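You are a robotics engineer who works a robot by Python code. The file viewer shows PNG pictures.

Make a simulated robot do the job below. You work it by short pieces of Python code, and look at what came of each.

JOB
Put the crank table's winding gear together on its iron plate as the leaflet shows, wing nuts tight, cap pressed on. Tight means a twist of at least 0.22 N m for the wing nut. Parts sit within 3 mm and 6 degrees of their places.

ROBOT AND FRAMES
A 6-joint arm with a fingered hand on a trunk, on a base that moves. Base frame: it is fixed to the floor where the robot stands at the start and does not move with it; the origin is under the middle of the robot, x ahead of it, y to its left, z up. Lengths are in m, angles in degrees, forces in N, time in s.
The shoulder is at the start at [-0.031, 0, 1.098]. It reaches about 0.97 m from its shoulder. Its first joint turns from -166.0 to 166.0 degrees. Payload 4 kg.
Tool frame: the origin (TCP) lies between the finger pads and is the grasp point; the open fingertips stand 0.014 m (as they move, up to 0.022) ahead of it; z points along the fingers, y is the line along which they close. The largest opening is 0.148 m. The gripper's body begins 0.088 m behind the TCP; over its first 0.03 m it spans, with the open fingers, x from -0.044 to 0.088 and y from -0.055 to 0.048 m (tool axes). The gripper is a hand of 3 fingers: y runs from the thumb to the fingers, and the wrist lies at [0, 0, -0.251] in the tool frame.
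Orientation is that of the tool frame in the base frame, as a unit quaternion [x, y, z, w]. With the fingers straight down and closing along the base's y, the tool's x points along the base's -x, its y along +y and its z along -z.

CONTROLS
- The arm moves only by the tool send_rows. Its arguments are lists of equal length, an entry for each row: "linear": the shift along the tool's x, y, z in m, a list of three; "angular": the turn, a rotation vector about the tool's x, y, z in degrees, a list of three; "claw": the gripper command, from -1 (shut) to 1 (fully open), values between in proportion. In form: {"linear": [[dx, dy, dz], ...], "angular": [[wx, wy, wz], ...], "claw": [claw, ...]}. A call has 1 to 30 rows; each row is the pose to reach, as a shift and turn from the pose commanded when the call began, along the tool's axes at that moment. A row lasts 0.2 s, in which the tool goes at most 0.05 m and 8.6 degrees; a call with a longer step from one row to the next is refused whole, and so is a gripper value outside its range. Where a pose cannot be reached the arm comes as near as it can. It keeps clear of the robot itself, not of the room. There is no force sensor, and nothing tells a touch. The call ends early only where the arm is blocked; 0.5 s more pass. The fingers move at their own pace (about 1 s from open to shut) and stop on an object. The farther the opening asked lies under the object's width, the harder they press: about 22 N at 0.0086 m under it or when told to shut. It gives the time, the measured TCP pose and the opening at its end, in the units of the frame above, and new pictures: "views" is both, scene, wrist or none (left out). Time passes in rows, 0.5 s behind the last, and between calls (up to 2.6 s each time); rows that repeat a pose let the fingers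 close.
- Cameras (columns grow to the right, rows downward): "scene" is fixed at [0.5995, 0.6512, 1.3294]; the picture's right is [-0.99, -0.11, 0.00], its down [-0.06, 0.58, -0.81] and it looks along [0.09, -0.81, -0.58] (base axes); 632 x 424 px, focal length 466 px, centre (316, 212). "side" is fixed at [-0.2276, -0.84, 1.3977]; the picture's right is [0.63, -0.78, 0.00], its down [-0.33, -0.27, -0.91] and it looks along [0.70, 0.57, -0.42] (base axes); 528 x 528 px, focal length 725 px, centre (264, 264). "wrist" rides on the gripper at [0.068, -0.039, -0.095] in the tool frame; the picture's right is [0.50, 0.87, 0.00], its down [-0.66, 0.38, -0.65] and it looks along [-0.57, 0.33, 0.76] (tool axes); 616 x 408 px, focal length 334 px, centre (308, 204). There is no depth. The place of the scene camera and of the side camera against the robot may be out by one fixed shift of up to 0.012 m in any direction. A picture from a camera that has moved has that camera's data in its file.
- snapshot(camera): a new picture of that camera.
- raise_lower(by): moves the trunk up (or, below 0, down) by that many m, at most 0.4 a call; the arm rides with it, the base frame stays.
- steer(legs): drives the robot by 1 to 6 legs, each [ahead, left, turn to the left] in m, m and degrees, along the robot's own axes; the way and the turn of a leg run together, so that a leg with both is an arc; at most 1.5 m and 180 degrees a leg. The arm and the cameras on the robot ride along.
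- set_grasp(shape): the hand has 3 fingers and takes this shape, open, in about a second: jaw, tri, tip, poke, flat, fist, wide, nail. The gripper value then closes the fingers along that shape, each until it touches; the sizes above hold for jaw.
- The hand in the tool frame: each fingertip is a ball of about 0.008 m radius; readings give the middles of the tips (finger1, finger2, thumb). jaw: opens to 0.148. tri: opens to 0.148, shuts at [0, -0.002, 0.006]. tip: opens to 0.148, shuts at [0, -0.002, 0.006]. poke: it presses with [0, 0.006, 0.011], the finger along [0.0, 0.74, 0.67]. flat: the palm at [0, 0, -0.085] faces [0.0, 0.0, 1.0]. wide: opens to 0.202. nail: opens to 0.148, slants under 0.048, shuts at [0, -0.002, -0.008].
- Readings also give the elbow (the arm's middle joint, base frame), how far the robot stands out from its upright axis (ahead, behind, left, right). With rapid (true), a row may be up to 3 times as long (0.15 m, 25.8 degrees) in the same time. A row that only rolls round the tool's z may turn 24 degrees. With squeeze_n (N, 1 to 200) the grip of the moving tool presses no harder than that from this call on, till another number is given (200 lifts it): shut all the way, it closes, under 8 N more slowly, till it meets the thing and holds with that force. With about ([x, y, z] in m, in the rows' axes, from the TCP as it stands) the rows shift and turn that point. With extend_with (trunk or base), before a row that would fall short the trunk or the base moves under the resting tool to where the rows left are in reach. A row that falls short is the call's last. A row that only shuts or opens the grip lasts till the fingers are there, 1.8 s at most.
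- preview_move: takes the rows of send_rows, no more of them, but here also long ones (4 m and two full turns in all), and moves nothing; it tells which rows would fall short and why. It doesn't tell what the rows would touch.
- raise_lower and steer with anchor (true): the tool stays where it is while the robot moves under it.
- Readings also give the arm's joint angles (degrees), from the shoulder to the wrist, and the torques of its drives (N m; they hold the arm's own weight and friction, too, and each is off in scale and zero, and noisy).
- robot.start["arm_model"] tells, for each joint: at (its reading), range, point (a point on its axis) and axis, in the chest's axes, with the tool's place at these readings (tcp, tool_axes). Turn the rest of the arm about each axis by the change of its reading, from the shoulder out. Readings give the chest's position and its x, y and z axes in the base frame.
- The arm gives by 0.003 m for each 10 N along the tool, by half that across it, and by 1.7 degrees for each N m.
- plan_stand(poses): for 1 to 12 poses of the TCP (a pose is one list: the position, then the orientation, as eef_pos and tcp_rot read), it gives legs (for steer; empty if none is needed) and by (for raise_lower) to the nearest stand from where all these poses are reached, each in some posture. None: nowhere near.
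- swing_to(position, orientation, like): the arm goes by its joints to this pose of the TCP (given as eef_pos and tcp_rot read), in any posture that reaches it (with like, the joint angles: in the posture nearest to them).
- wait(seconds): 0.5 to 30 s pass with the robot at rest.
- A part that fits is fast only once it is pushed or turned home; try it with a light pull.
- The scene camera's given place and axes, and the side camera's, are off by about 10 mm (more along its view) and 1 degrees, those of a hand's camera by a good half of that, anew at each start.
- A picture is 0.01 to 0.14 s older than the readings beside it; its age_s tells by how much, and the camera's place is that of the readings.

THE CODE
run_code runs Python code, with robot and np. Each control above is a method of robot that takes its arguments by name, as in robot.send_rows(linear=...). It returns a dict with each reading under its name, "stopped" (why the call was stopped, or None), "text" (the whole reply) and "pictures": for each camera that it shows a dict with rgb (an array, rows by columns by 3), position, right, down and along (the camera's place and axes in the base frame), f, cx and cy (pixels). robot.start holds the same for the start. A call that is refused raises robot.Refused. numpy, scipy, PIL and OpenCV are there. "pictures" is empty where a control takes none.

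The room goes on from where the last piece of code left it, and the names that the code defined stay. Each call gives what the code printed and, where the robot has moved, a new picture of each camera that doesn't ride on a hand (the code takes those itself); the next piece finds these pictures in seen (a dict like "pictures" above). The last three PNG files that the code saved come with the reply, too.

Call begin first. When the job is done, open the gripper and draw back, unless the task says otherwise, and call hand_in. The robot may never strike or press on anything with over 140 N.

Request:
begin()

```text
The code runs in /workdir/runs/start0.
time_s: 0.0
eef_pos: [0.4641, -0.0103, 0.9698]
tcp_rot: [0.0, 1.0, 0.0, 0.0]
opening: 0.1477
shape: jaw
fingertips: [[0.0707, 0.0409, 0.0065], [-0.0704, 0.0415, 0.0066], [0.0001, -0.0824, 0.0063]]
joint angles: [1.3, 18.5, 0.0, 102.7, 0.3, 50.0, -91.5]
joint torques: [0.04, -16.26, 1.67, -4.97, -0.16, -0.2, 0.12]
elbow: [0.1747, -0.0036, 1.4119]
trunk travel left (down, up): [-0.25, 0.067]
robot x, y, heading: [-0.0044, -0.0017, 0.0]
stands out: [0.547, 0.293, 0.357, 0.26]
chest position: [-0.0606, -0.0006, 1.1035]
chest axes: [[0.988, 0.0, -0.1541], [0.0, 1.0, 0.0], [0.1541, 0.0, 0.988]]
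at 0 s; pictures: scene, side
```

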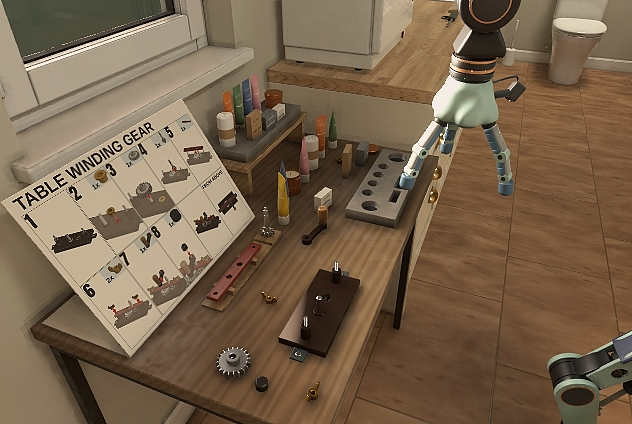

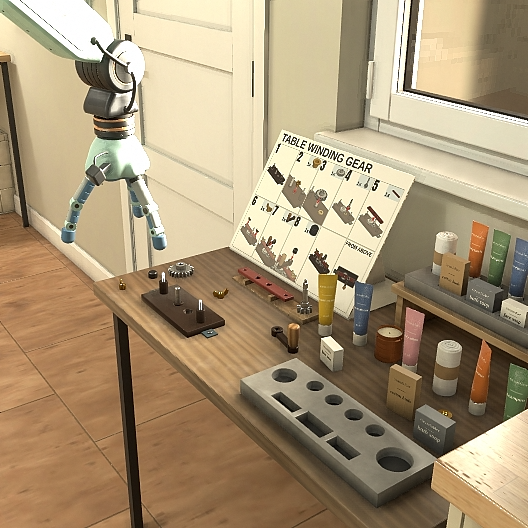

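```python
import numpy as np, cv2, json
from PIL import Image
print(robot.start.keys())
for k,v in robot.start.items():
    if k not in ('pictures',): print(k, v)
for n,p in robot.start['pictures'].items():
    print(n, {k:v for k,v in p.items() if k!='rgb'})
s=robot.start['pictures']['scene']['rgb']
Image.fromarray(s[90:370,0:270]).resize((1080,1120),Image.LANCZOS).save('a.png')
Image.fromarray(s[190:420,180:400]).resize((1100,1150),Image.LANCZOS).save('b.png')
s=robot.start['pictures']['side']['rgb']
Image.fromarray(s[120:380,100:430]).resize((1320,1040),Image.LANCZOS).save('c.png')
```

```text
dict_keys(['stopped', 'text', 'time_s', 'eef_pos', 'tcp_rot', 'opening', 'shape', 'fingertips', 'joint angles', 'joint torques', 'elbow', 'trunk travel left (down, up)', 'robot x, y, heading', 'stands out', 'chest position', 'chest axes', 'pictures', 'arm_model'])
stopped None
text time_s: 0.0
eef_pos: [0.4641, -0.0103, 0.9698]
tcp_rot: [0.0, 1.0, 0.0, 0.0]
opening: 0.1477
shape: jaw
fingertips: [[0.0707, 0.0409, 0.0065], [-0.0704, 0.0415, 0.0066], [0.0001, -0.0824, 0.0063]]
joint angles: [1.3, 18.5, 0.0, 102.7, 0.3, 50.0, -91.5]
joint torques: [0.04, -16.26, 1.67, -4.97, -0.16, -0.2, 0.12]
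elbow: [0.1747, -0.0036, 1.4119]
trunk travel left (down, up): [-0.25, 0.067]
robot x, y, heading: [-0.0044, -0.0017, 0.0]
stands out: [0.547, 0.293, 0.357, 0.26]
chest position: [-0.0606, -0.0006, 1.1035]
chest axes: [[0.988, 0.0, -0.1541], [0.0, 1.0, 0.0], [0.1541, 0.0, 0.988]]
time_s 0.0
eef_pos [0.4641, -0.0103, 0.9698]
tcp_rot [0.0, 1.0, 0.0, 0.0]
opening 0.1477
shape jaw
fingertips [[0.0707, 0.0409, 0.0065], [-0.0704, 0.0415, 0.0066], [0.0001, -0.0824, 0.0063]]
joint angles [1.3, 18.5, 0.0, 102.7, 0.3, 50.0, -91.5]
joint torques [0.04, -16.26, 1.67, -4.97, -0.16, -0.2, 0.12]
elbow [0.1747, -0.0036, 1.4119]
trunk travel left (down, up) [-0.25, 0.067]
robot x, y, heading [-0.0044, -0.0017, 0.0]
stands out [0.547, 0.293, 0.357, 0.26]
chest position [-0.0606, -0.0006, 1.1035]
chest axes [[0.988, 0.0, -0.1541], [0.0, 1.0, 0.0], [0.1541, 0.0, 0.988]]
arm_model {'at': [1.35, 18.46, 0.0, 102.68, 0.27, 49.98, -91.5], 'range': [[-164.0, 164.0], [-84.0, 118.0], [0.0, 0.0], [2.0, 147.0], [-164.0, 164.0], [-115.0, 115.0], [-172.0, 172.0]], 'point': [[0.03, 0.0, -0.1675], [0.03, 0.0, 0.0], [0.0656, -0.0008, 0.1065], [0.1846, -0.0036, 0.3431], [0.2989, -0.0063, 0.3184], [0.5, -0.011, 0.1969], [0.5108, -0.011, 0.1277]], 'axis': [[0.0, 0.0, -1.0], [0.0235, 0.9997, 0.0], [0.0, 0.0, 0.0], [0.0235, 0.9997, 0.0], [0.8556, -0.0201, -0.5172], [0.0259, 0.9997, 0.004], [0.1544, -0.0001, -0.988]], 'slides': [False, False, False, False, False, False, False], 'tcp': [0.5387, -0.0111, -0.0508], 'tool_axes': [[-0.988, 0.0001, -0.1544], [0.0001, 1.0, -0.0001], [0.1544, -0.0001, -0.988]]}
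scene {'position': array([0.5995, 0.6512, 1.3294]), 'right': array([-0.9938, -0.1108,  0.    ]), 'down': array([-0.0647,  0.5801, -0.812 ]), 'along': array([ 0.09  , -0.807 , -0.5837]), 'f': 466.0, 'cx': 316.0, 'cy': 212.0, 'age_s': 0.053}
wrist {'position': array([ 0.3971, -0.0495,  1.0638]), 'right': array([-4.996e-01,  8.663e-01,  6.000e-04]), 'down': array([0.6554, 0.3775, 0.6542]), 'along': array([ 0.5664,  0.3273, -0.7563]), 'f': 333.8, 'cx': 308.0, 'cy': 204.0, 'age_s': 0.04}
side {'position': array([-0.2276, -0.84  ,  1.3977]), 'right': array([ 0.6319, -0.7751,  0.    ]), 'down': array([-0.3283, -0.2677, -0.9059]), 'along': array([ 0.7021,  0.5724, -0.4236]), 'f': 725.3, 'cx': 264.0, 'cy': 264.0, 'age_s': 0.045}
at 0 s; pictures: a.png, b.png, c.png
```

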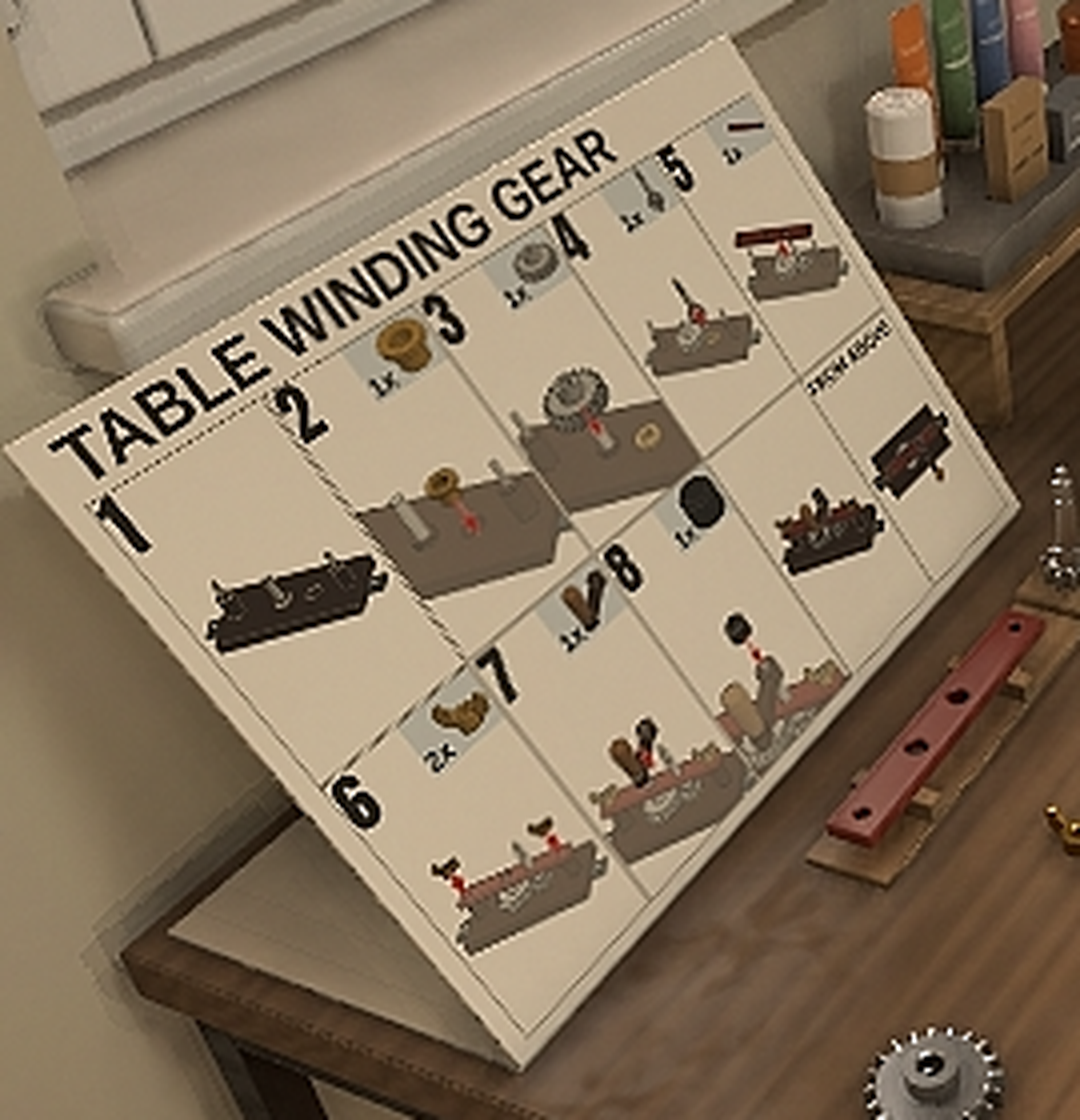

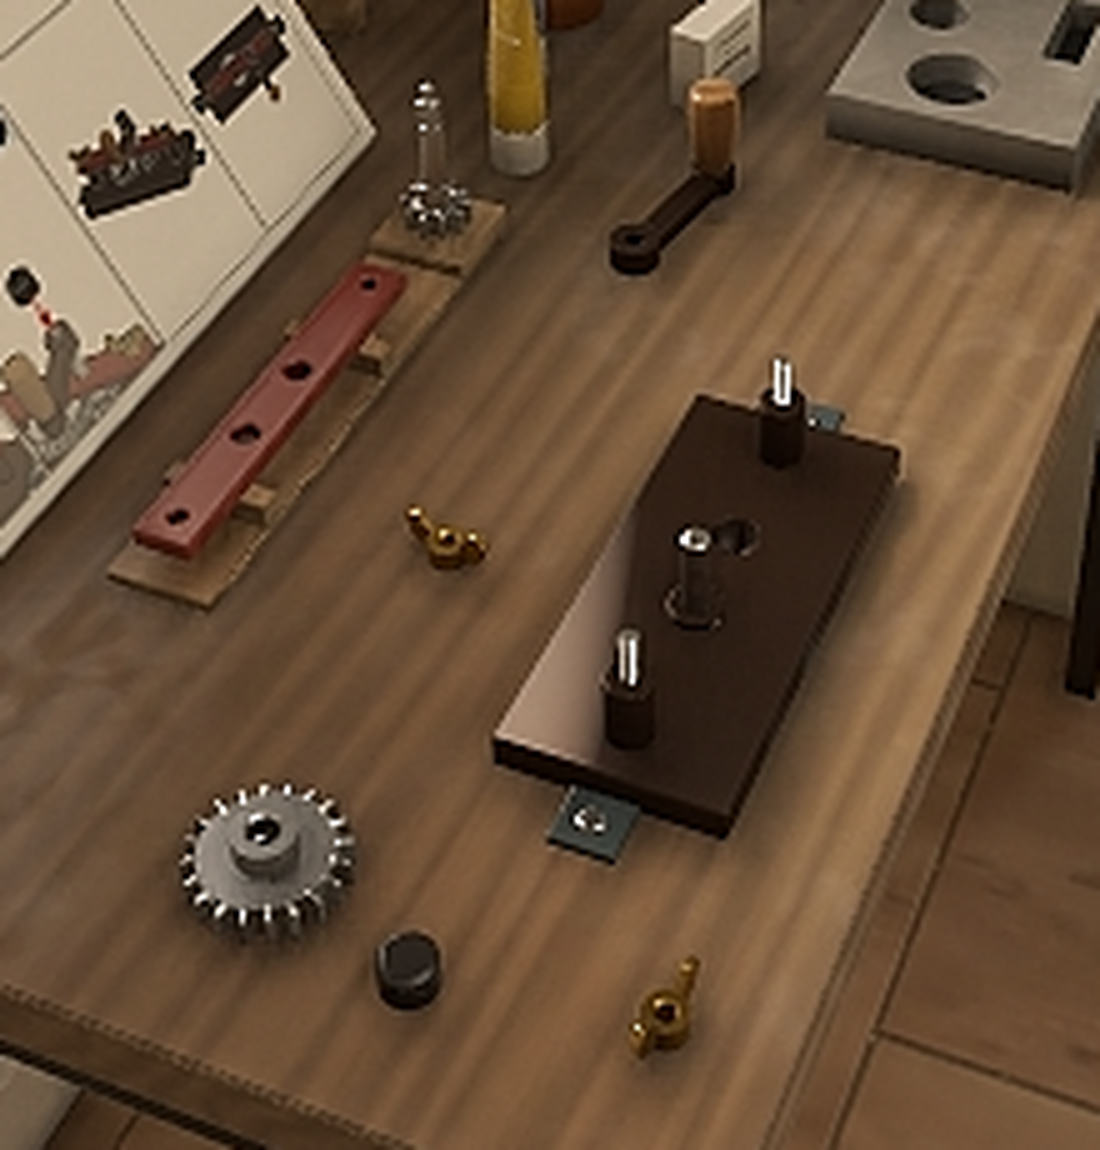

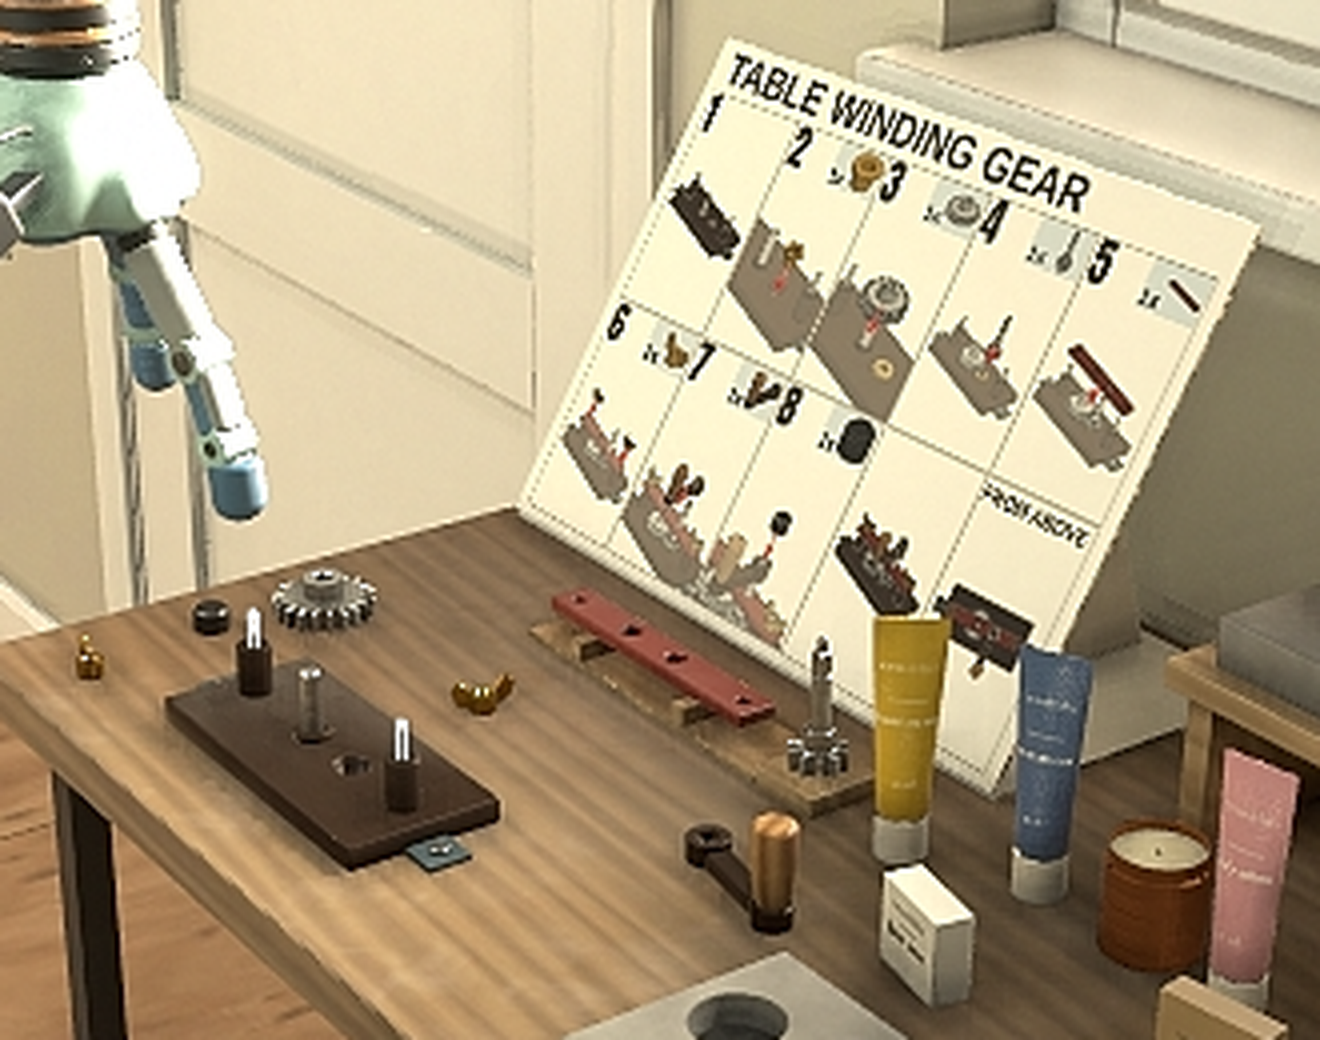

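```python
s=robot.start['pictures']['side']['rgb']
Image.fromarray(s[290:520,300:528]).resize((1140,1150),Image.LANCZOS).save('a.png')
s=robot.start['pictures']['scene']['rgb']
Image.fromarray(s[60:260,200:450]).resize((1250,1000),Image.LANCZOS).save('b.png')
s=robot.start['pictures']['wrist']['rgb']
Image.fromarray(s).resize((1232,816),Image.LANCZOS).save('c.png')
```

```text
at 0 s; pictures: a.png, b.png, c.png
```

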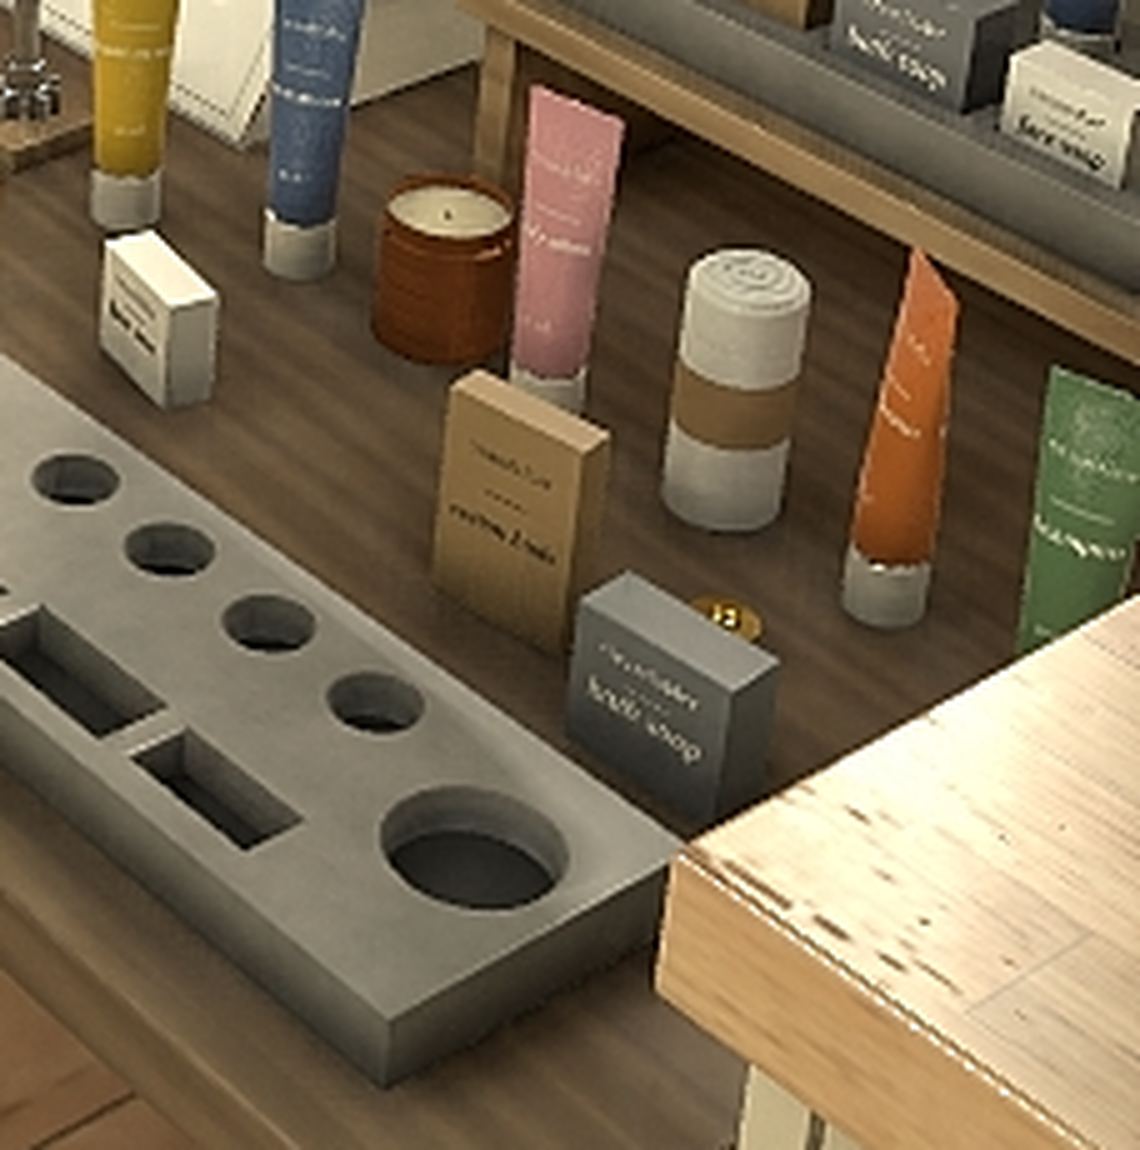

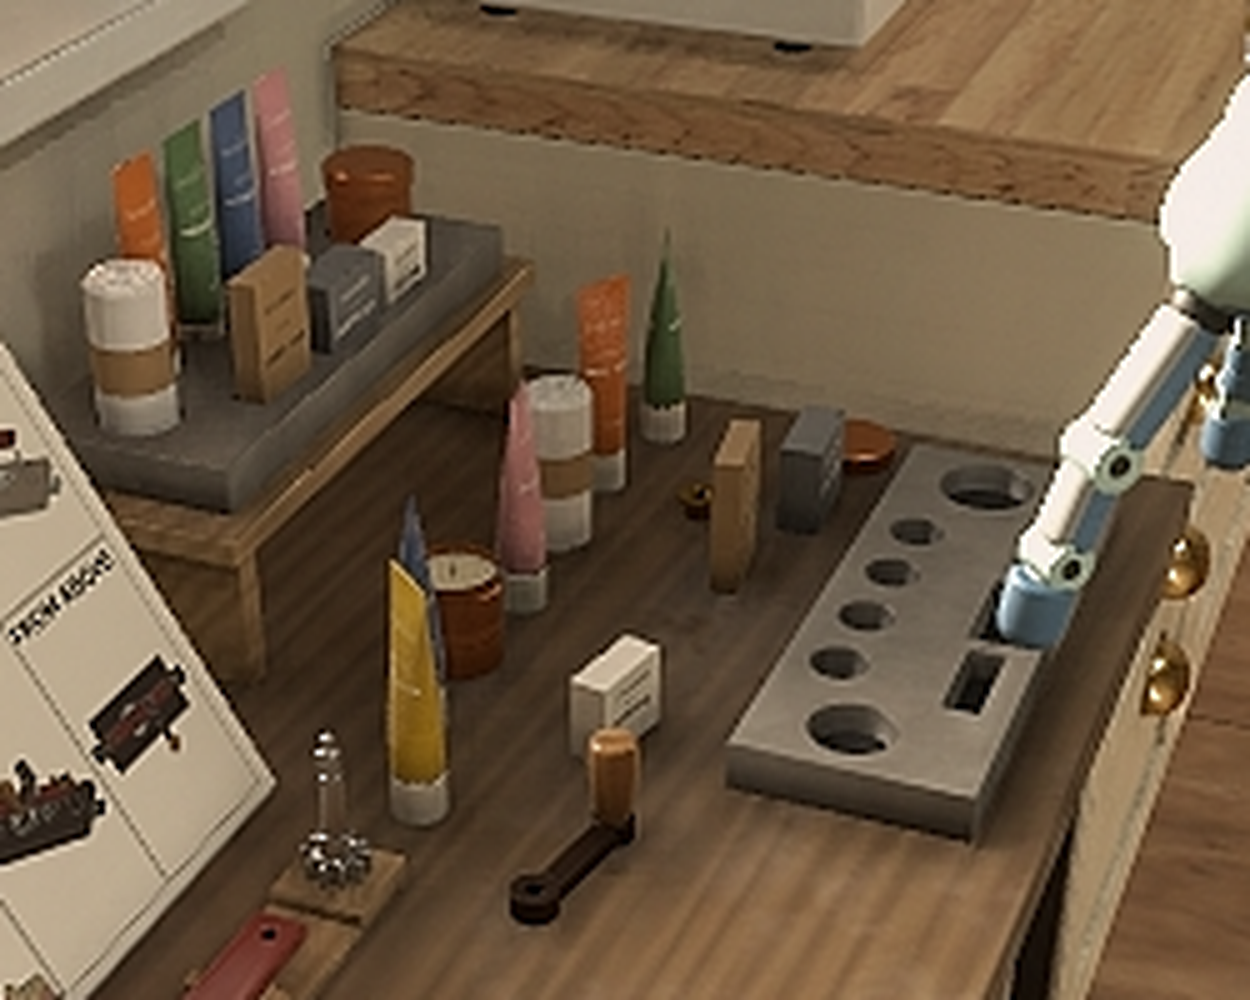

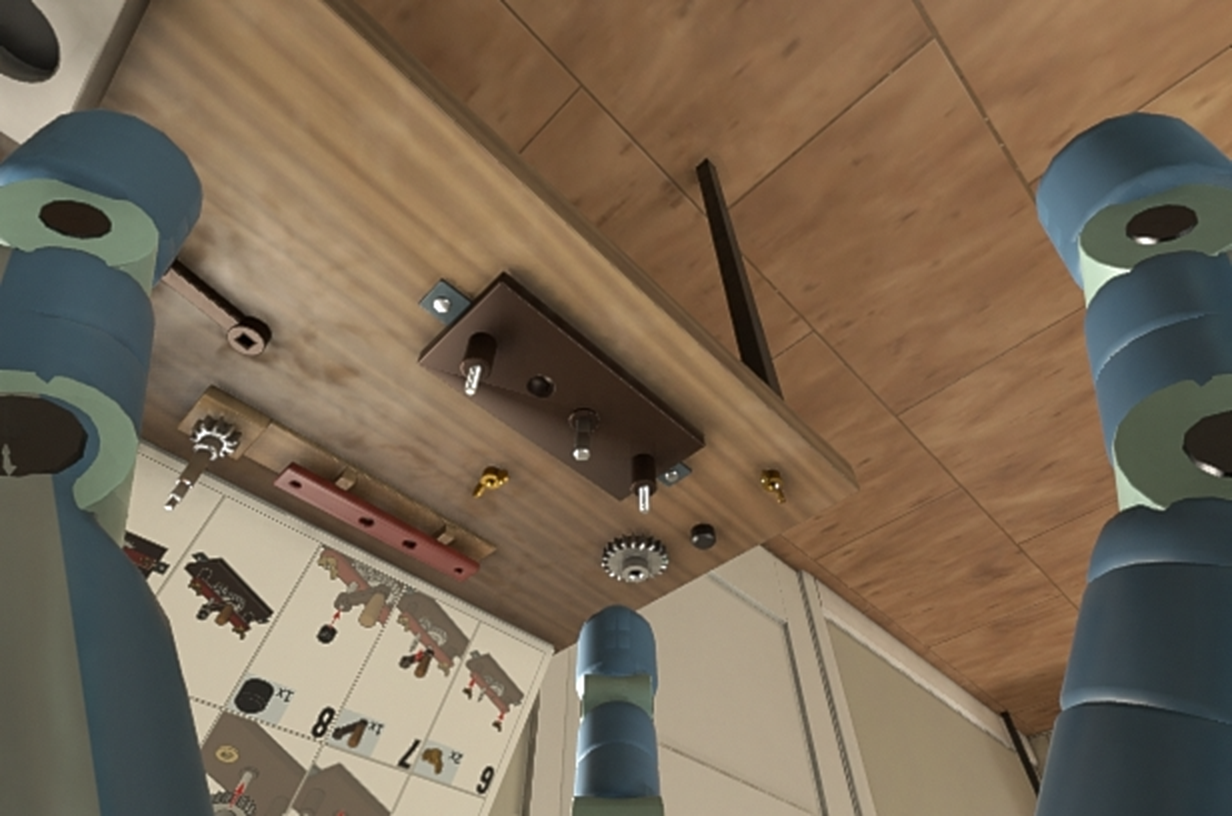

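```python
import time
from scipy.spatial.transform import Rotation as R, Slerp
from scipy.optimize import least_squares
np.set_printoptions(precision=4,suppress=True,linewidth=160)
def ray(p,u,v):
    d=p['along']+p['right']*(u-p['cx'])/p['f']+p['down']*(v-p['cy'])/p['f']
    return np.array(p['position']),d/np.linalg.norm(d)
def proj(p,X):
    d=np.asarray(X)-p['position']
    z=d@p['along']
    return np.stack([p['cx']+p['f']*(d@p['right'])/z,p['cy']+p['f']*(d@p['down'])/z],-1)
def tri(obs):
    A=np.zeros((3,3));b=np.zeros(3)
    for p,u,v in obs:
        o,d=ray(p,u,v);M=np.eye(3)-np.outer(d,d);A+=M;b+=M@o
    X=np.linalg.solve(A,b)
    return X,[np.round(proj(p,X)-[u,v],1) for p,u,v in obs]
def onz(p,u,v,z):
    o,d=ray(p,u,v);return o+d*(z-o[2])/d[2]
P0=robot.start['pictures']
sc=lambda x,y:(P0['scene'],180+x/5-.4,190+y/5-.4)
si=lambda x,y:(P0['side'],100+x/4-.4,120+y/4-.4)
wr=lambda x,y:(P0['wrist'],x/2-.25,y/2-.25)
pts={'studL':[sc(628,634),si(253,610),wr(644,510)],
'studR':[sc(782,360),si(402,720),wr(471,391)],
'post':[sc(694,540),si(309,673),wr(582,455)],
'hole':[sc(735,537),si(350,765),wr(540,385)],
'gear':[sc(263,830),si(323,576),wr(634,573)],
'cap':[sc(408,957),si(210,609),wr(704,538)],
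'pin':[sc(427,88),si(822,640),wr(170,506)],
'crankhub':[sc(634,240),si(708,835),wr(247,340)],
'nut1':[sc(445,540),si(480,690),wr(492,480)],
'nut2':[sc(665,1012),si(90,657),wr(772,482)],
'barL':[sc(178,517),si(578,600),wr(459,570)],
'barR':[sc(369,284),si(743,702),wr(295,483)],
'tabR':[sc(812,422),si(440,848),wr(442,303)],
'bush':[(P0['scene'],200+698/5,60+492/5),(P0['side'],300+725/5,290+618/5)],
}
for k,o in pts.items(): print(k,*tri(o))
```

```text
studL [0.6755 0.1477 0.764 ] [array([-1.6, -2.8]), array([ 4.9, -1.6]), array([ 9.7, -5.5])]
studR [0.6369 0.0085 0.7633] [array([-1.4, -3.4]), array([ 4.6, -1.6]), array([11.8, -6.6])]
post [0.6602 0.0926 0.7523] [array([-1.5, -3. ]), array([ 5.1, -1.7]), array([10.6, -6. ])]
hole [0.649  0.055  0.7172] [array([-1.3, -3.2]), array([ 5.3, -1.2]), array([11.2, -5.1])]
gear [0.7824 0.2064 0.7275] [array([-1.2, -3.3]), array([ 4.9, -1.7]), array([ 8.6, -4.8])]
cap [0.7297 0.2404 0.716 ] [array([-0.9, -2. ]), array([ 5.1, -1.4]), array([ 8. , -3.7])]
pin [ 0.7907 -0.1193  0.7873] [array([-0. , -4.5]), array([ 3.3, -2.1]), array([13.4, -7.4])]
crankhub [ 0.7074 -0.1177  0.7159] [array([-0.8, -4.3]), array([ 3.9, -1.7]), array([13.1, -5.8])]
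nut1 [0.7526 0.0643 0.7143] [array([-0.5, -3.5]), array([ 4.8, -1.3]), array([ 9.7, -4.4])]
nut2 [0.6518 0.2492 0.7132] [array([-1.6, -1.5]), array([ 5.2, -1. ]), array([ 8.7, -3.7])]
barL [0.8457 0.0776 0.7297] [array([-0.3, -3.8]), array([ 4.6, -2.3]), array([ 9.2, -5.6])]
barR [ 0.8074 -0.0617  0.7284] [array([-0.3, -4.3]), array([ 3.9, -2.1]), array([11.3, -6.2])]
tabR [ 0.6275 -0.0219  0.7077] [array([-2. , -4.3]), array([ 4.4, -0.8]), array([12.7, -5.7])]
bush [ 0.6626 -0.4734  0.7063] [array([-1. , -1.3]), array([-2. ,  2.1])]
at 0 s; pictures: none, as the robot has not moved
```

```python
R0=R.from_quat([0,1,0,0])
def Ry(psi): return R.from_euler('z',psi,degrees=True)*R0
class St: pass
S=St(); S.last=robot.start; S.p=np.array(robot.start['eef_pos']); S.R=R.from_quat(robot.start['tcp_rot']); S.claw=1.0
S.log=[]
def upd(r,resync=False):
    S.last=r
    if resync or r.get('stopped'):
        S.p=np.array(r['eef_pos']); S.R=R.from_quat(r['tcp_rot'])
    return r
def meas(r=None):
    r=r or S.last
    return np.array(r['eef_pos']),R.from_quat(r['tcp_rot'])
def show(r=None):
    r=r or S.last
    p,Rm=meas(r)
    e=(Rm*S.R.inv()).as_rotvec(degrees=True)
    print('t',r['time_s'],'pos',p,'err mm',np.round((p-S.p)*1000,1),'rot err',np.round(e,2),'open',r['opening'],'stopped',r['stopped'])
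    print('  q',r['joint angles'],'tau',r['joint torques'])
def rows_to(poses):
    lin=[];ang=[]
    for p,Rr in poses:
        lin.append(S.R.inv().apply(p-S.p).tolist()); ang.append((S.R.inv()*Rr).as_rotvec(degrees=True).tolist())
    return lin,ang
def send(poses,claws=None,**kw):
    r=None
    if claws is None: claws=[S.claw]*len(poses)
    i=0
    while i<len(poses):
        n=1
        while n<30 and i+n<len(poses) and (S.R.inv()*poses[i+n][1]).magnitude()<np.radians(170): n+=1
        ch=poses[i:i+n]; cl=claws[i:i+n]
        lin,ang=rows_to(ch)
        r=robot.send_rows(linear=lin,angular=ang,claw=[float(c) for c in cl],**kw)
        S.p=np.array(ch[-1][0],float);S.R=ch[-1][1];S.claw=cl[-1]
        upd(r)
        if r['stopped']:
            print('STOPPED',r['text']);break
        i+=n
    return r
def interp(p0,R0_,p1,R1,step=0.03,astep=7):
    rv=(R1*R0_.inv()).as_rotvec()
    n=max(1,int(np.ceil(max(np.linalg.norm(p1-p0)/step,np.degrees(np.linalg.norm(rv))/astep))))
    return [(p0+(p1-p0)*k/n,R.from_rotvec(rv*k/n)*R0_) for k in range(1,n+1)]
def go(p=None,Rr=None,step=0.03,astep=7,claw=None,hold=1,**kw):
    p=S.p if p is None else np.array(p,float)
    if Rr is None: Rr=S.R
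    elif np.isscalar(Rr): Rr=Ry(Rr)
    poses=interp(S.p,S.R,p,Rr,step,astep)+[(p,Rr)]*hold
    c=S.claw if claw is None else claw
    return send(poses,[c]*len(poses),**kw)
def prev(p,Rr):
    if np.isscalar(Rr): Rr=Ry(Rr)
    lin,ang=rows_to([(np.array(p,float),Rr)])
    return robot.preview_move(linear=lin,angular=ang,claw=[S.claw])['text']
def snap(cam='wrist'):
    r=robot.snapshot(camera=cam)
    pic=dict(r['pictures'][cam]); 
    src=r if 'eef_pos' in r else S.last
    pic['tp']=np.array(src['eef_pos']); pic['tq']=np.array(src['tcp_rot']); pic['tips']=np.array(src['fingertips']);pic['cam']=cam
    S.log.append(pic); pic['id']=len(S.log)-1
    return pic
def save(pic,name,box=None,k=2):
    a=pic['rgb'] if isinstance(pic,dict) else pic
    if box: a=a[box[1]:box[3],box[0]:box[2]]
    Image.fromarray(a).resize((int(a.shape[1]*k),int(a.shape[0]*k)),Image.LANCZOS).save(name)
q=lambda psi:Ry(psi).as_quat().tolist()
print(robot.plan_stand(poses=[[0.66,0.1,0.72]+q(0),[0.85,0.08,0.72]+q(0),[0.79,-0.12,0.72]+q(0),[0.78,0.25,0.71]+q(0),[0.79,-0.12,0.9]+q(0)])['text'])
print(robot.plan_stand(poses=[[0.66,-0.47,0.71]+q(0),[0.66,-0.47,0.9]+q(0)])['text'])
print(robot.plan_stand(poses=[[0.66,0.1,0.72]+q(0),[0.85,0.08,0.72]+q(0),[0.79,-0.12,0.72]+q(0),[0.78,0.25,0.71]+q(0),[0.79,-0.12,0.9]+q(0),[0.66,-0.47,0.71]+q(0),[0.66,-0.47,0.9]+q(0)])['text'])
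for u,v in [(95,281),(230,433),(330,528)]: print('side edge',onz(P0['side'],u,v,0.70))
for u,v in [(335,424),(438,157),(30,330),(245,424)]: print('scene edge',onz(P0['scene'],u,v,0.70))
r=robot.snapshot(camera='wrist'); print(r.keys(), r['text'])
```

```text
legs: [[0.3, 0.075, 0.0]]
by: 0.0
legs: [[0.225, -0.15, 0.0]]
by: 0.0
legs: [[0.375, -0.075, 0.0]]
by: 0.0
side edge [0.6306 0.3312 0.7   ]
side edge [ 0.4276 -0.2394  0.7   ]
side edge [ 0.3652 -0.4654  0.7   ]
scene edge [0.6127 0.2896 0.7   ]
scene edge [ 0.3898 -0.5157  0.7   ]
scene edge [1.1446 0.1791 0.7   ]
scene edge [0.7395 0.3037 0.7   ]
dict_keys(['stopped', 'text', 'taken', 'pictures']) taken
at 0 s; pictures: scene, side
```

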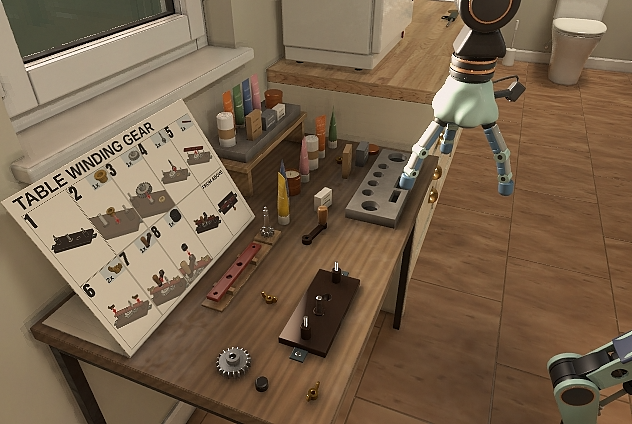

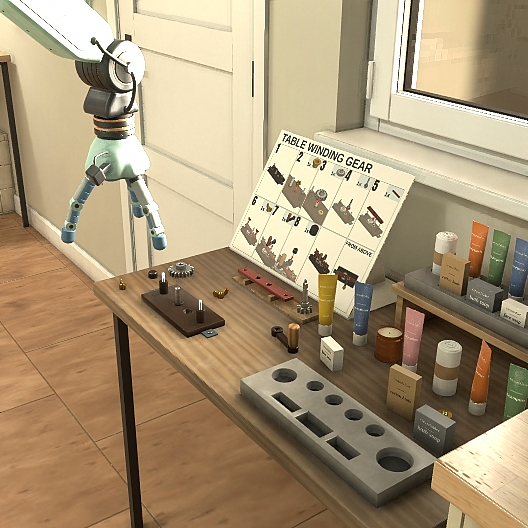

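```python
A={}
A[0]=snap()
for psi in [-30,-70,-110,-160,-210]:
    go(Rr=psi,astep=15); A[psi]=snap(); 
show()
save(A[-70],'a.png');save(A[-160],'b.png');save(A[-210],'c.png')
```

```text
t 5.0 pos [ 0.4645 -0.0102  0.9701] err mm [0.4 0.1 0.3] rot err [ 0.    0.   -0.38] open 0.1477 stopped None
  q [1.3, 18.6, 0.0, 102.5, 0.3, 50.2, 118.8] tau [-0.04, -16.22, 2.1, -4.81, -0.18, -0.13, 0.14]
at 5 s; pictures: scene, side, a.png, b.png, c.png
```

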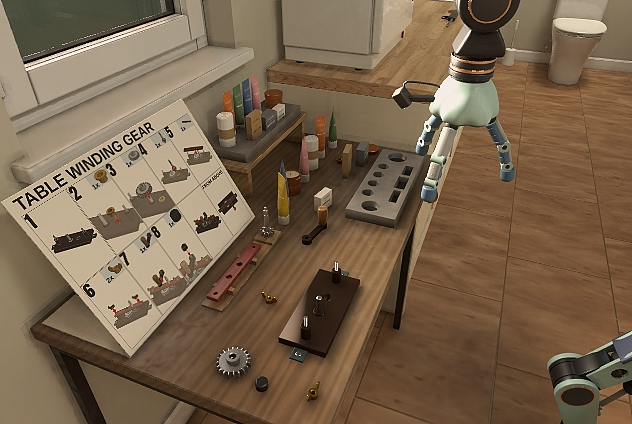

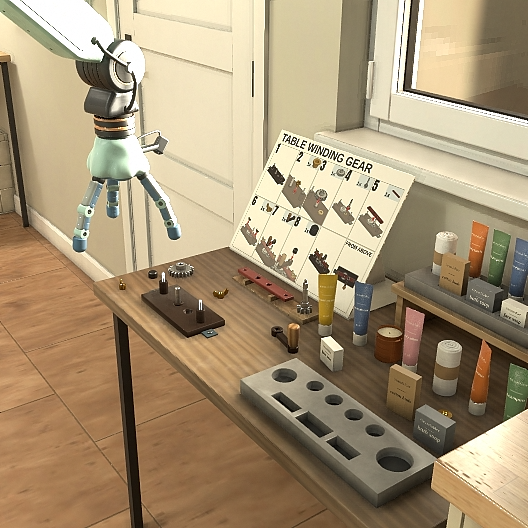

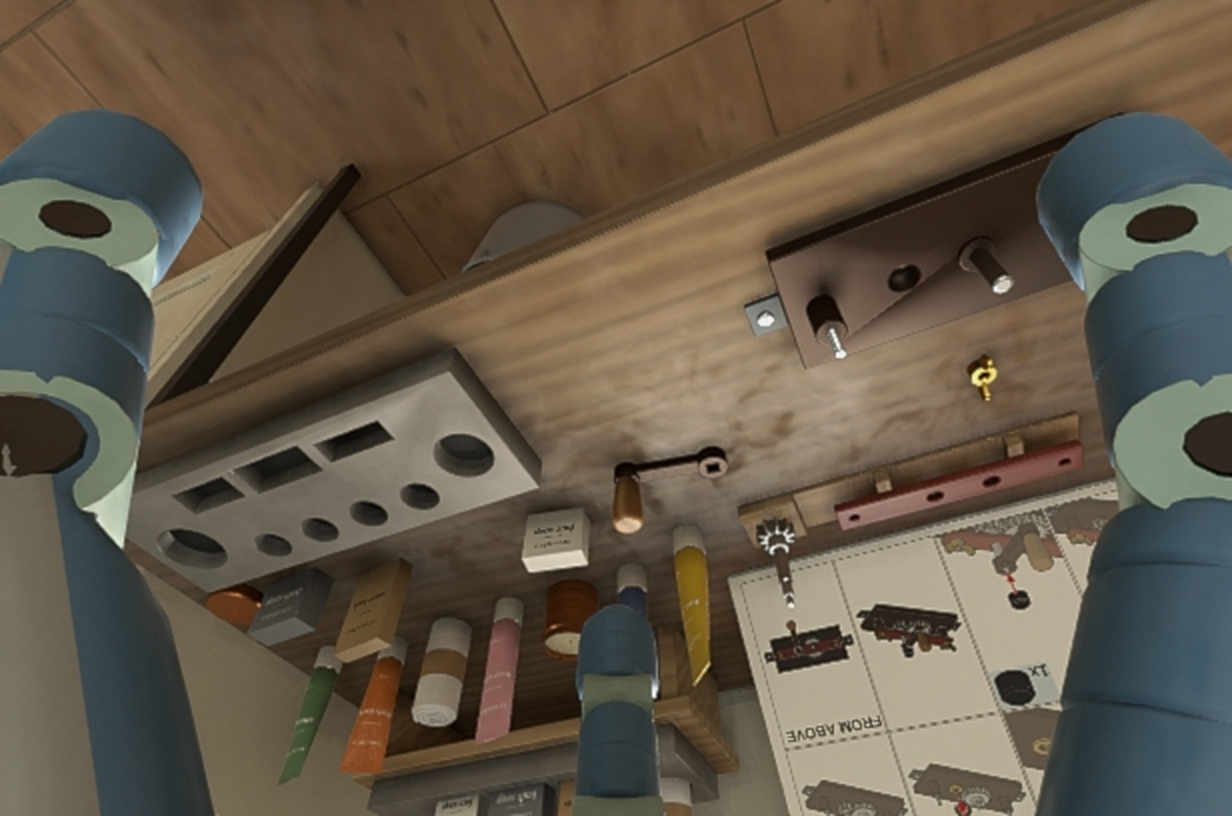

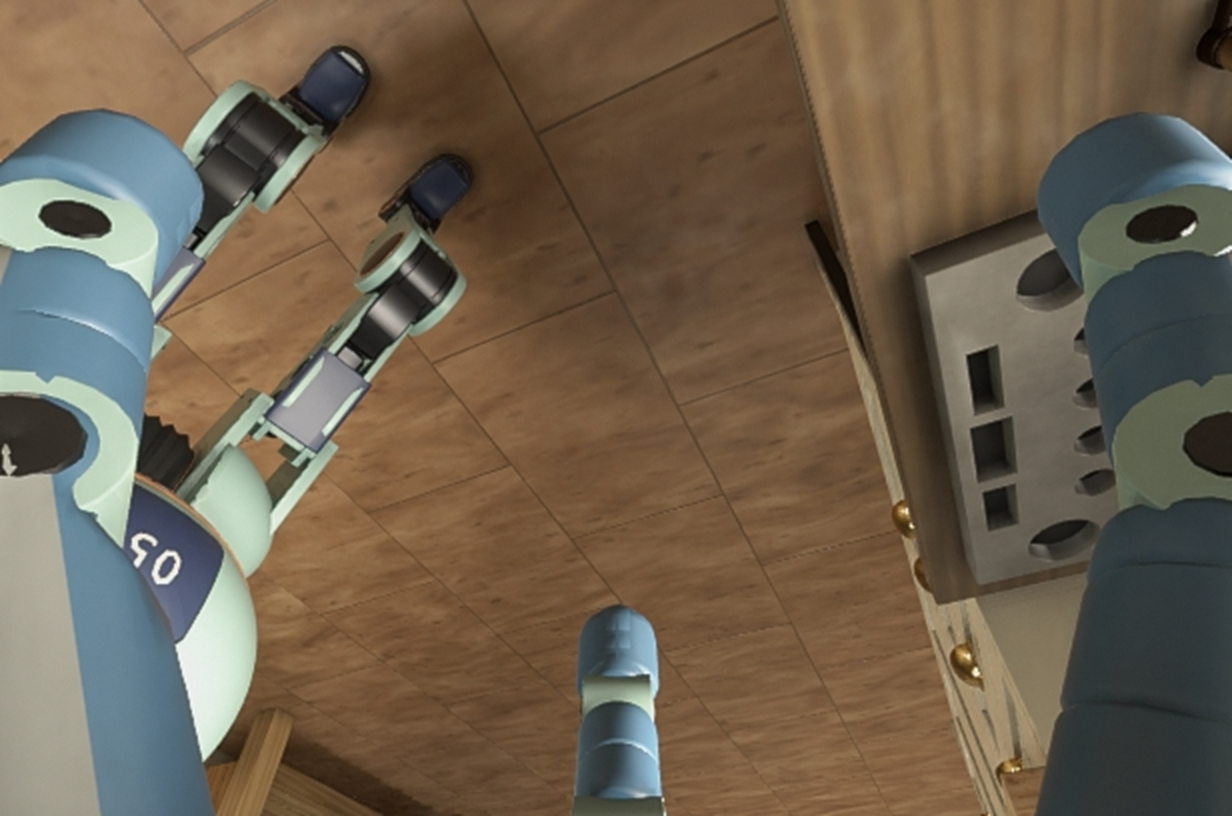

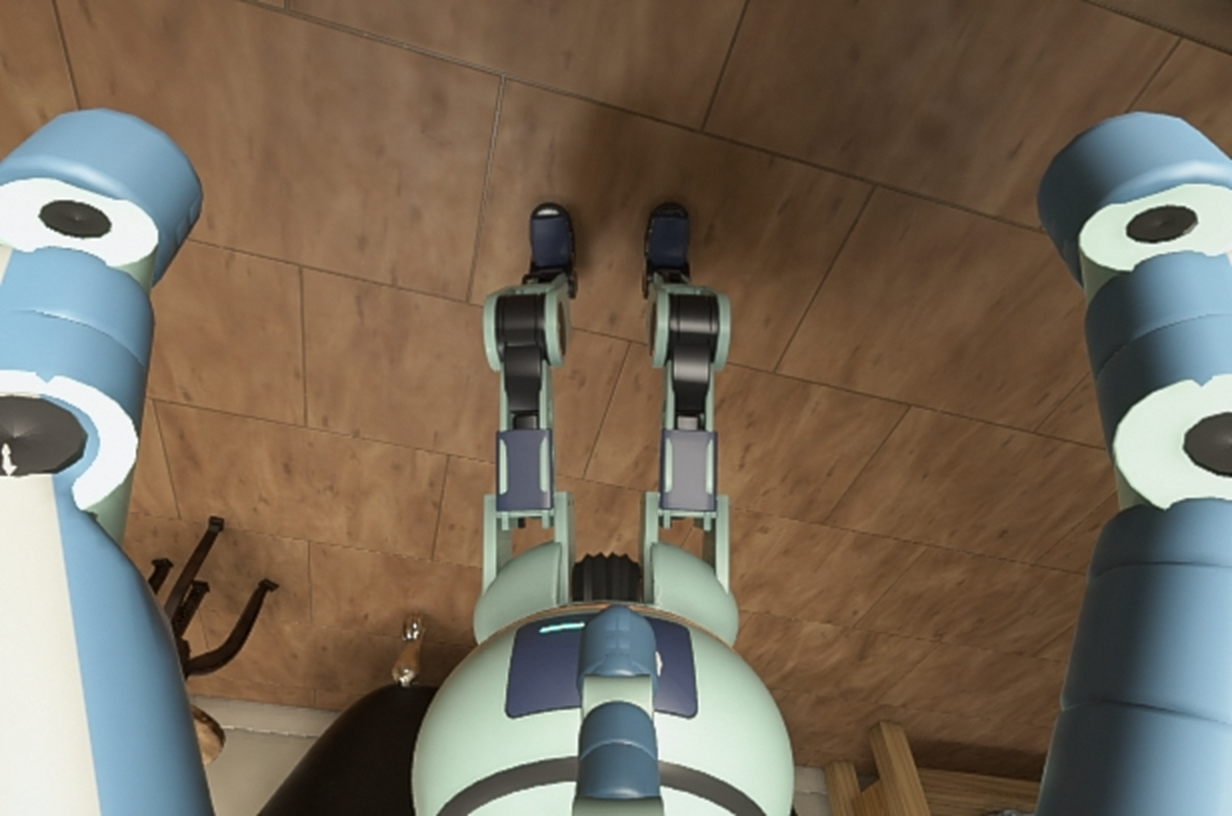

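```python
w=lambda p,x,y:(p,x/2-.25,y/2-.25)
b,c=A[-160],A[-210]
print('toe1',tri([w(b,348,50),w(c,550,204)]))
print('toe2',tri([w(b,462,158),w(c,668,204)]))
print('knee1',tri([w(b,255,145),w(c,523,322),(P0['scene'],570,368)]))
print('knee2',tri([w(b,415,280),w(c,693,322)]))
print('panel low corner',tri([w(b,222,548),w(c,688,625)]))
print('panel up corner',tri([w(b,180,640),w(c,694,714)]))
print('bin',onz(A[-70],265,102,0.0),onz(A[-70],265,102,0.3))
print('table leg R',onz(A[-70],176,85,0.0), onz(b,406,111,0))
print('table leg L',onz(P0['wrist'],353,81,0.0))
```

```text
toe1 (array([-0.048 ,  0.132 , -0.2725]), [array([-0. ,  0.1]), array([-0.1, -0.1])])
toe2 (array([ 0.0817, -0.0914,  0.0208]), [array([-0.1,  0.3]), array([-0.2, -0.3])])
knee1 (array([0.2097, 0.0777, 0.5873]), [array([3.4, 6.1]), array([-3. ,  8.6]), array([-9.9,  3.7])])
knee2 (array([ 0.0734, -0.1045,  0.3608]), [array([ 0.5, -1. ]), array([0.2, 1. ])])
panel low corner (array([ 0.0358, -0.068 ,  0.7581]), [array([ 0.1, -0.3]), array([0. , 0.3])])
panel up corner (array([ 0.0797, -0.0615,  0.8522]), [array([-0.1,  0.4]), array([-0.1, -0.3])])
bin [ 0.6695 -0.3736  0.    ] [ 0.5947 -0.2565  0.3   ]
table leg R [ 0.4439 -0.552   0.    ] [ 0.4447 -0.5513  0.    ]
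table leg L [0.6718 0.2758 0.    ]
at 5 s; pictures: none, as the robot has not moved
```

```python
go([0.38,-0.01,1.0],-120,astep=8)
go(Rr=-30,astep=15)
show(); print(S.last['stands out'])
r=upd(robot.steer(legs=[[0.0,0.0,-15.5],[0.26,0.09,0]]),True)
print(r['text'])
```

```text
t 9.6 pos [ 0.38   -0.0096  1.0002] err mm [0.  0.4 0.2] rot err [0.17 0.19 0.09] open 0.1477 stopped None
  q [1.6, 5.1, 0.0, 117.6, 0.4, 48.5, -61.9] tau [0.53, -12.2, 1.6, -4.33, -0.09, -0.16, 0.13]
[0.47, 0.293, 0.357, 0.26]
time_s: 12.8
eef_pos: [0.639, -0.0922, 1.0001]
tcp_rot: [0.388, 0.922, 0.0, -0.002]
opening: 0.1477
shape: jaw
fingertips: [[0.0707, 0.0409, 0.0065], [-0.0704, 0.0415, 0.0066], [0.0001, -0.0824, 0.0063]]
joint angles: [1.6, 5.2, 0.0, 117.6, 0.4, 48.5, -61.8]
joint torques: [-0.65, -11.66, 1.58, -4.83, -0.15, -0.1, 0.12]
elbow: [0.3651, -0.0117, 1.4514]
trunk travel left (down, up): [-0.25, 0.067]
robot x, y, heading: [0.2784, 0.0186, -15.4]
stands out: [0.471, 0.293, 0.357, 0.26]
chest position: [0.2169, 0.0347, 1.1027]
chest axes: [[0.9521, -0.2638, -0.1544], [0.267, 0.9637, 0.0], [0.1488, -0.0412, 0.988]]
at 13 s; pictures: scene, side
```

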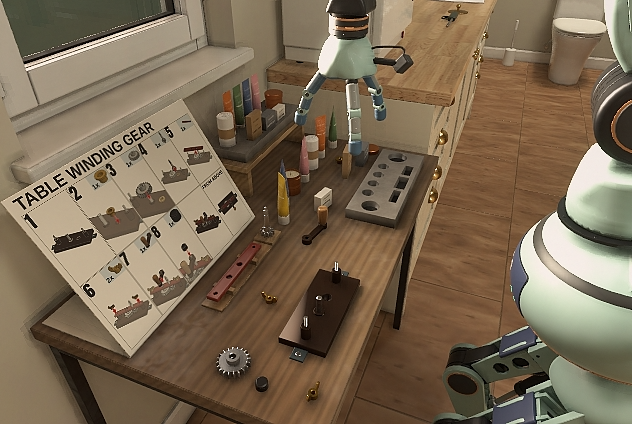

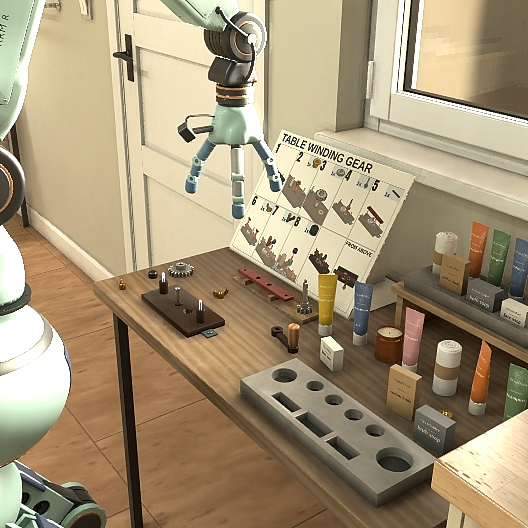

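```python
H=-15.5
nn=np.array([np.cos(np.radians(H)),np.sin(np.radians(H)),0]); tt=np.array([-nn[1],nn[0],0])
def T(u,v,z): return nn*u+tt*v+np.array([0,0,z])
def Ti(X): return np.array([X@nn,X@tt,X[2]])
LC=[]
for a,b in [((1,201),(282,129)),((181,98),(415,175)),((255,217),(350,318)),((131,357),(229,247))]:
    X,e=tri([(P0['scene'],*a),(P0['side'],*b)]);LC.append(X);print(Ti(X),e)
go(T(0.72,0.2,0.95),-45.5); B1=snap(); show()
go(T(0.72,0.38,0.95),-45.5); B2=snap(); show()
save(B1['rgb'][::-1,::-1],'a.png');save(B2['rgb'][::-1,::-1],'b.png')
```

```text
[0.999  0.4598 0.9688] [array([0.5, 0.6]), array([ 0.2, -0.4])]
[1.0025 0.0428 0.9637] [array([-0.7, -1.4]), array([-0.7,  1.5])]
[0.8549 0.0428 0.7007] [array([-0.9, -1.1]), array([-1.1,  1.2])]
[0.85   0.4633 0.7067] [array([1. , 1.1]), array([ 0.7, -0.7])]
t 14.6 pos [0.7461 0.0006 0.9503] err mm [-1.2  0.3  0.3] rot err [ 0.    0.   -0.04] open 0.1477 stopped None
  q [-13.2, 21.2, 0.0, 102.2, -2.8, 48.0, -45.1] tau [-0.67, -16.95, 1.76, -5.03, -0.06, -0.18, 0.1]
t 16.2 pos [0.7953 0.1741 0.9509] err mm [-0.1  0.3  0.9] rot err [-0.15 -0.06 -0.04] open 0.1477 stopped None
  q [-31.7, 30.9, 0.0, 86.4, -5.8, 55.3, -25.2] tau [-2.21, -19.6, 1.6, -5.66, 0.02, -0.17, 0.13]
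at 16 s; pictures: scene, side, a.png, b.png
```

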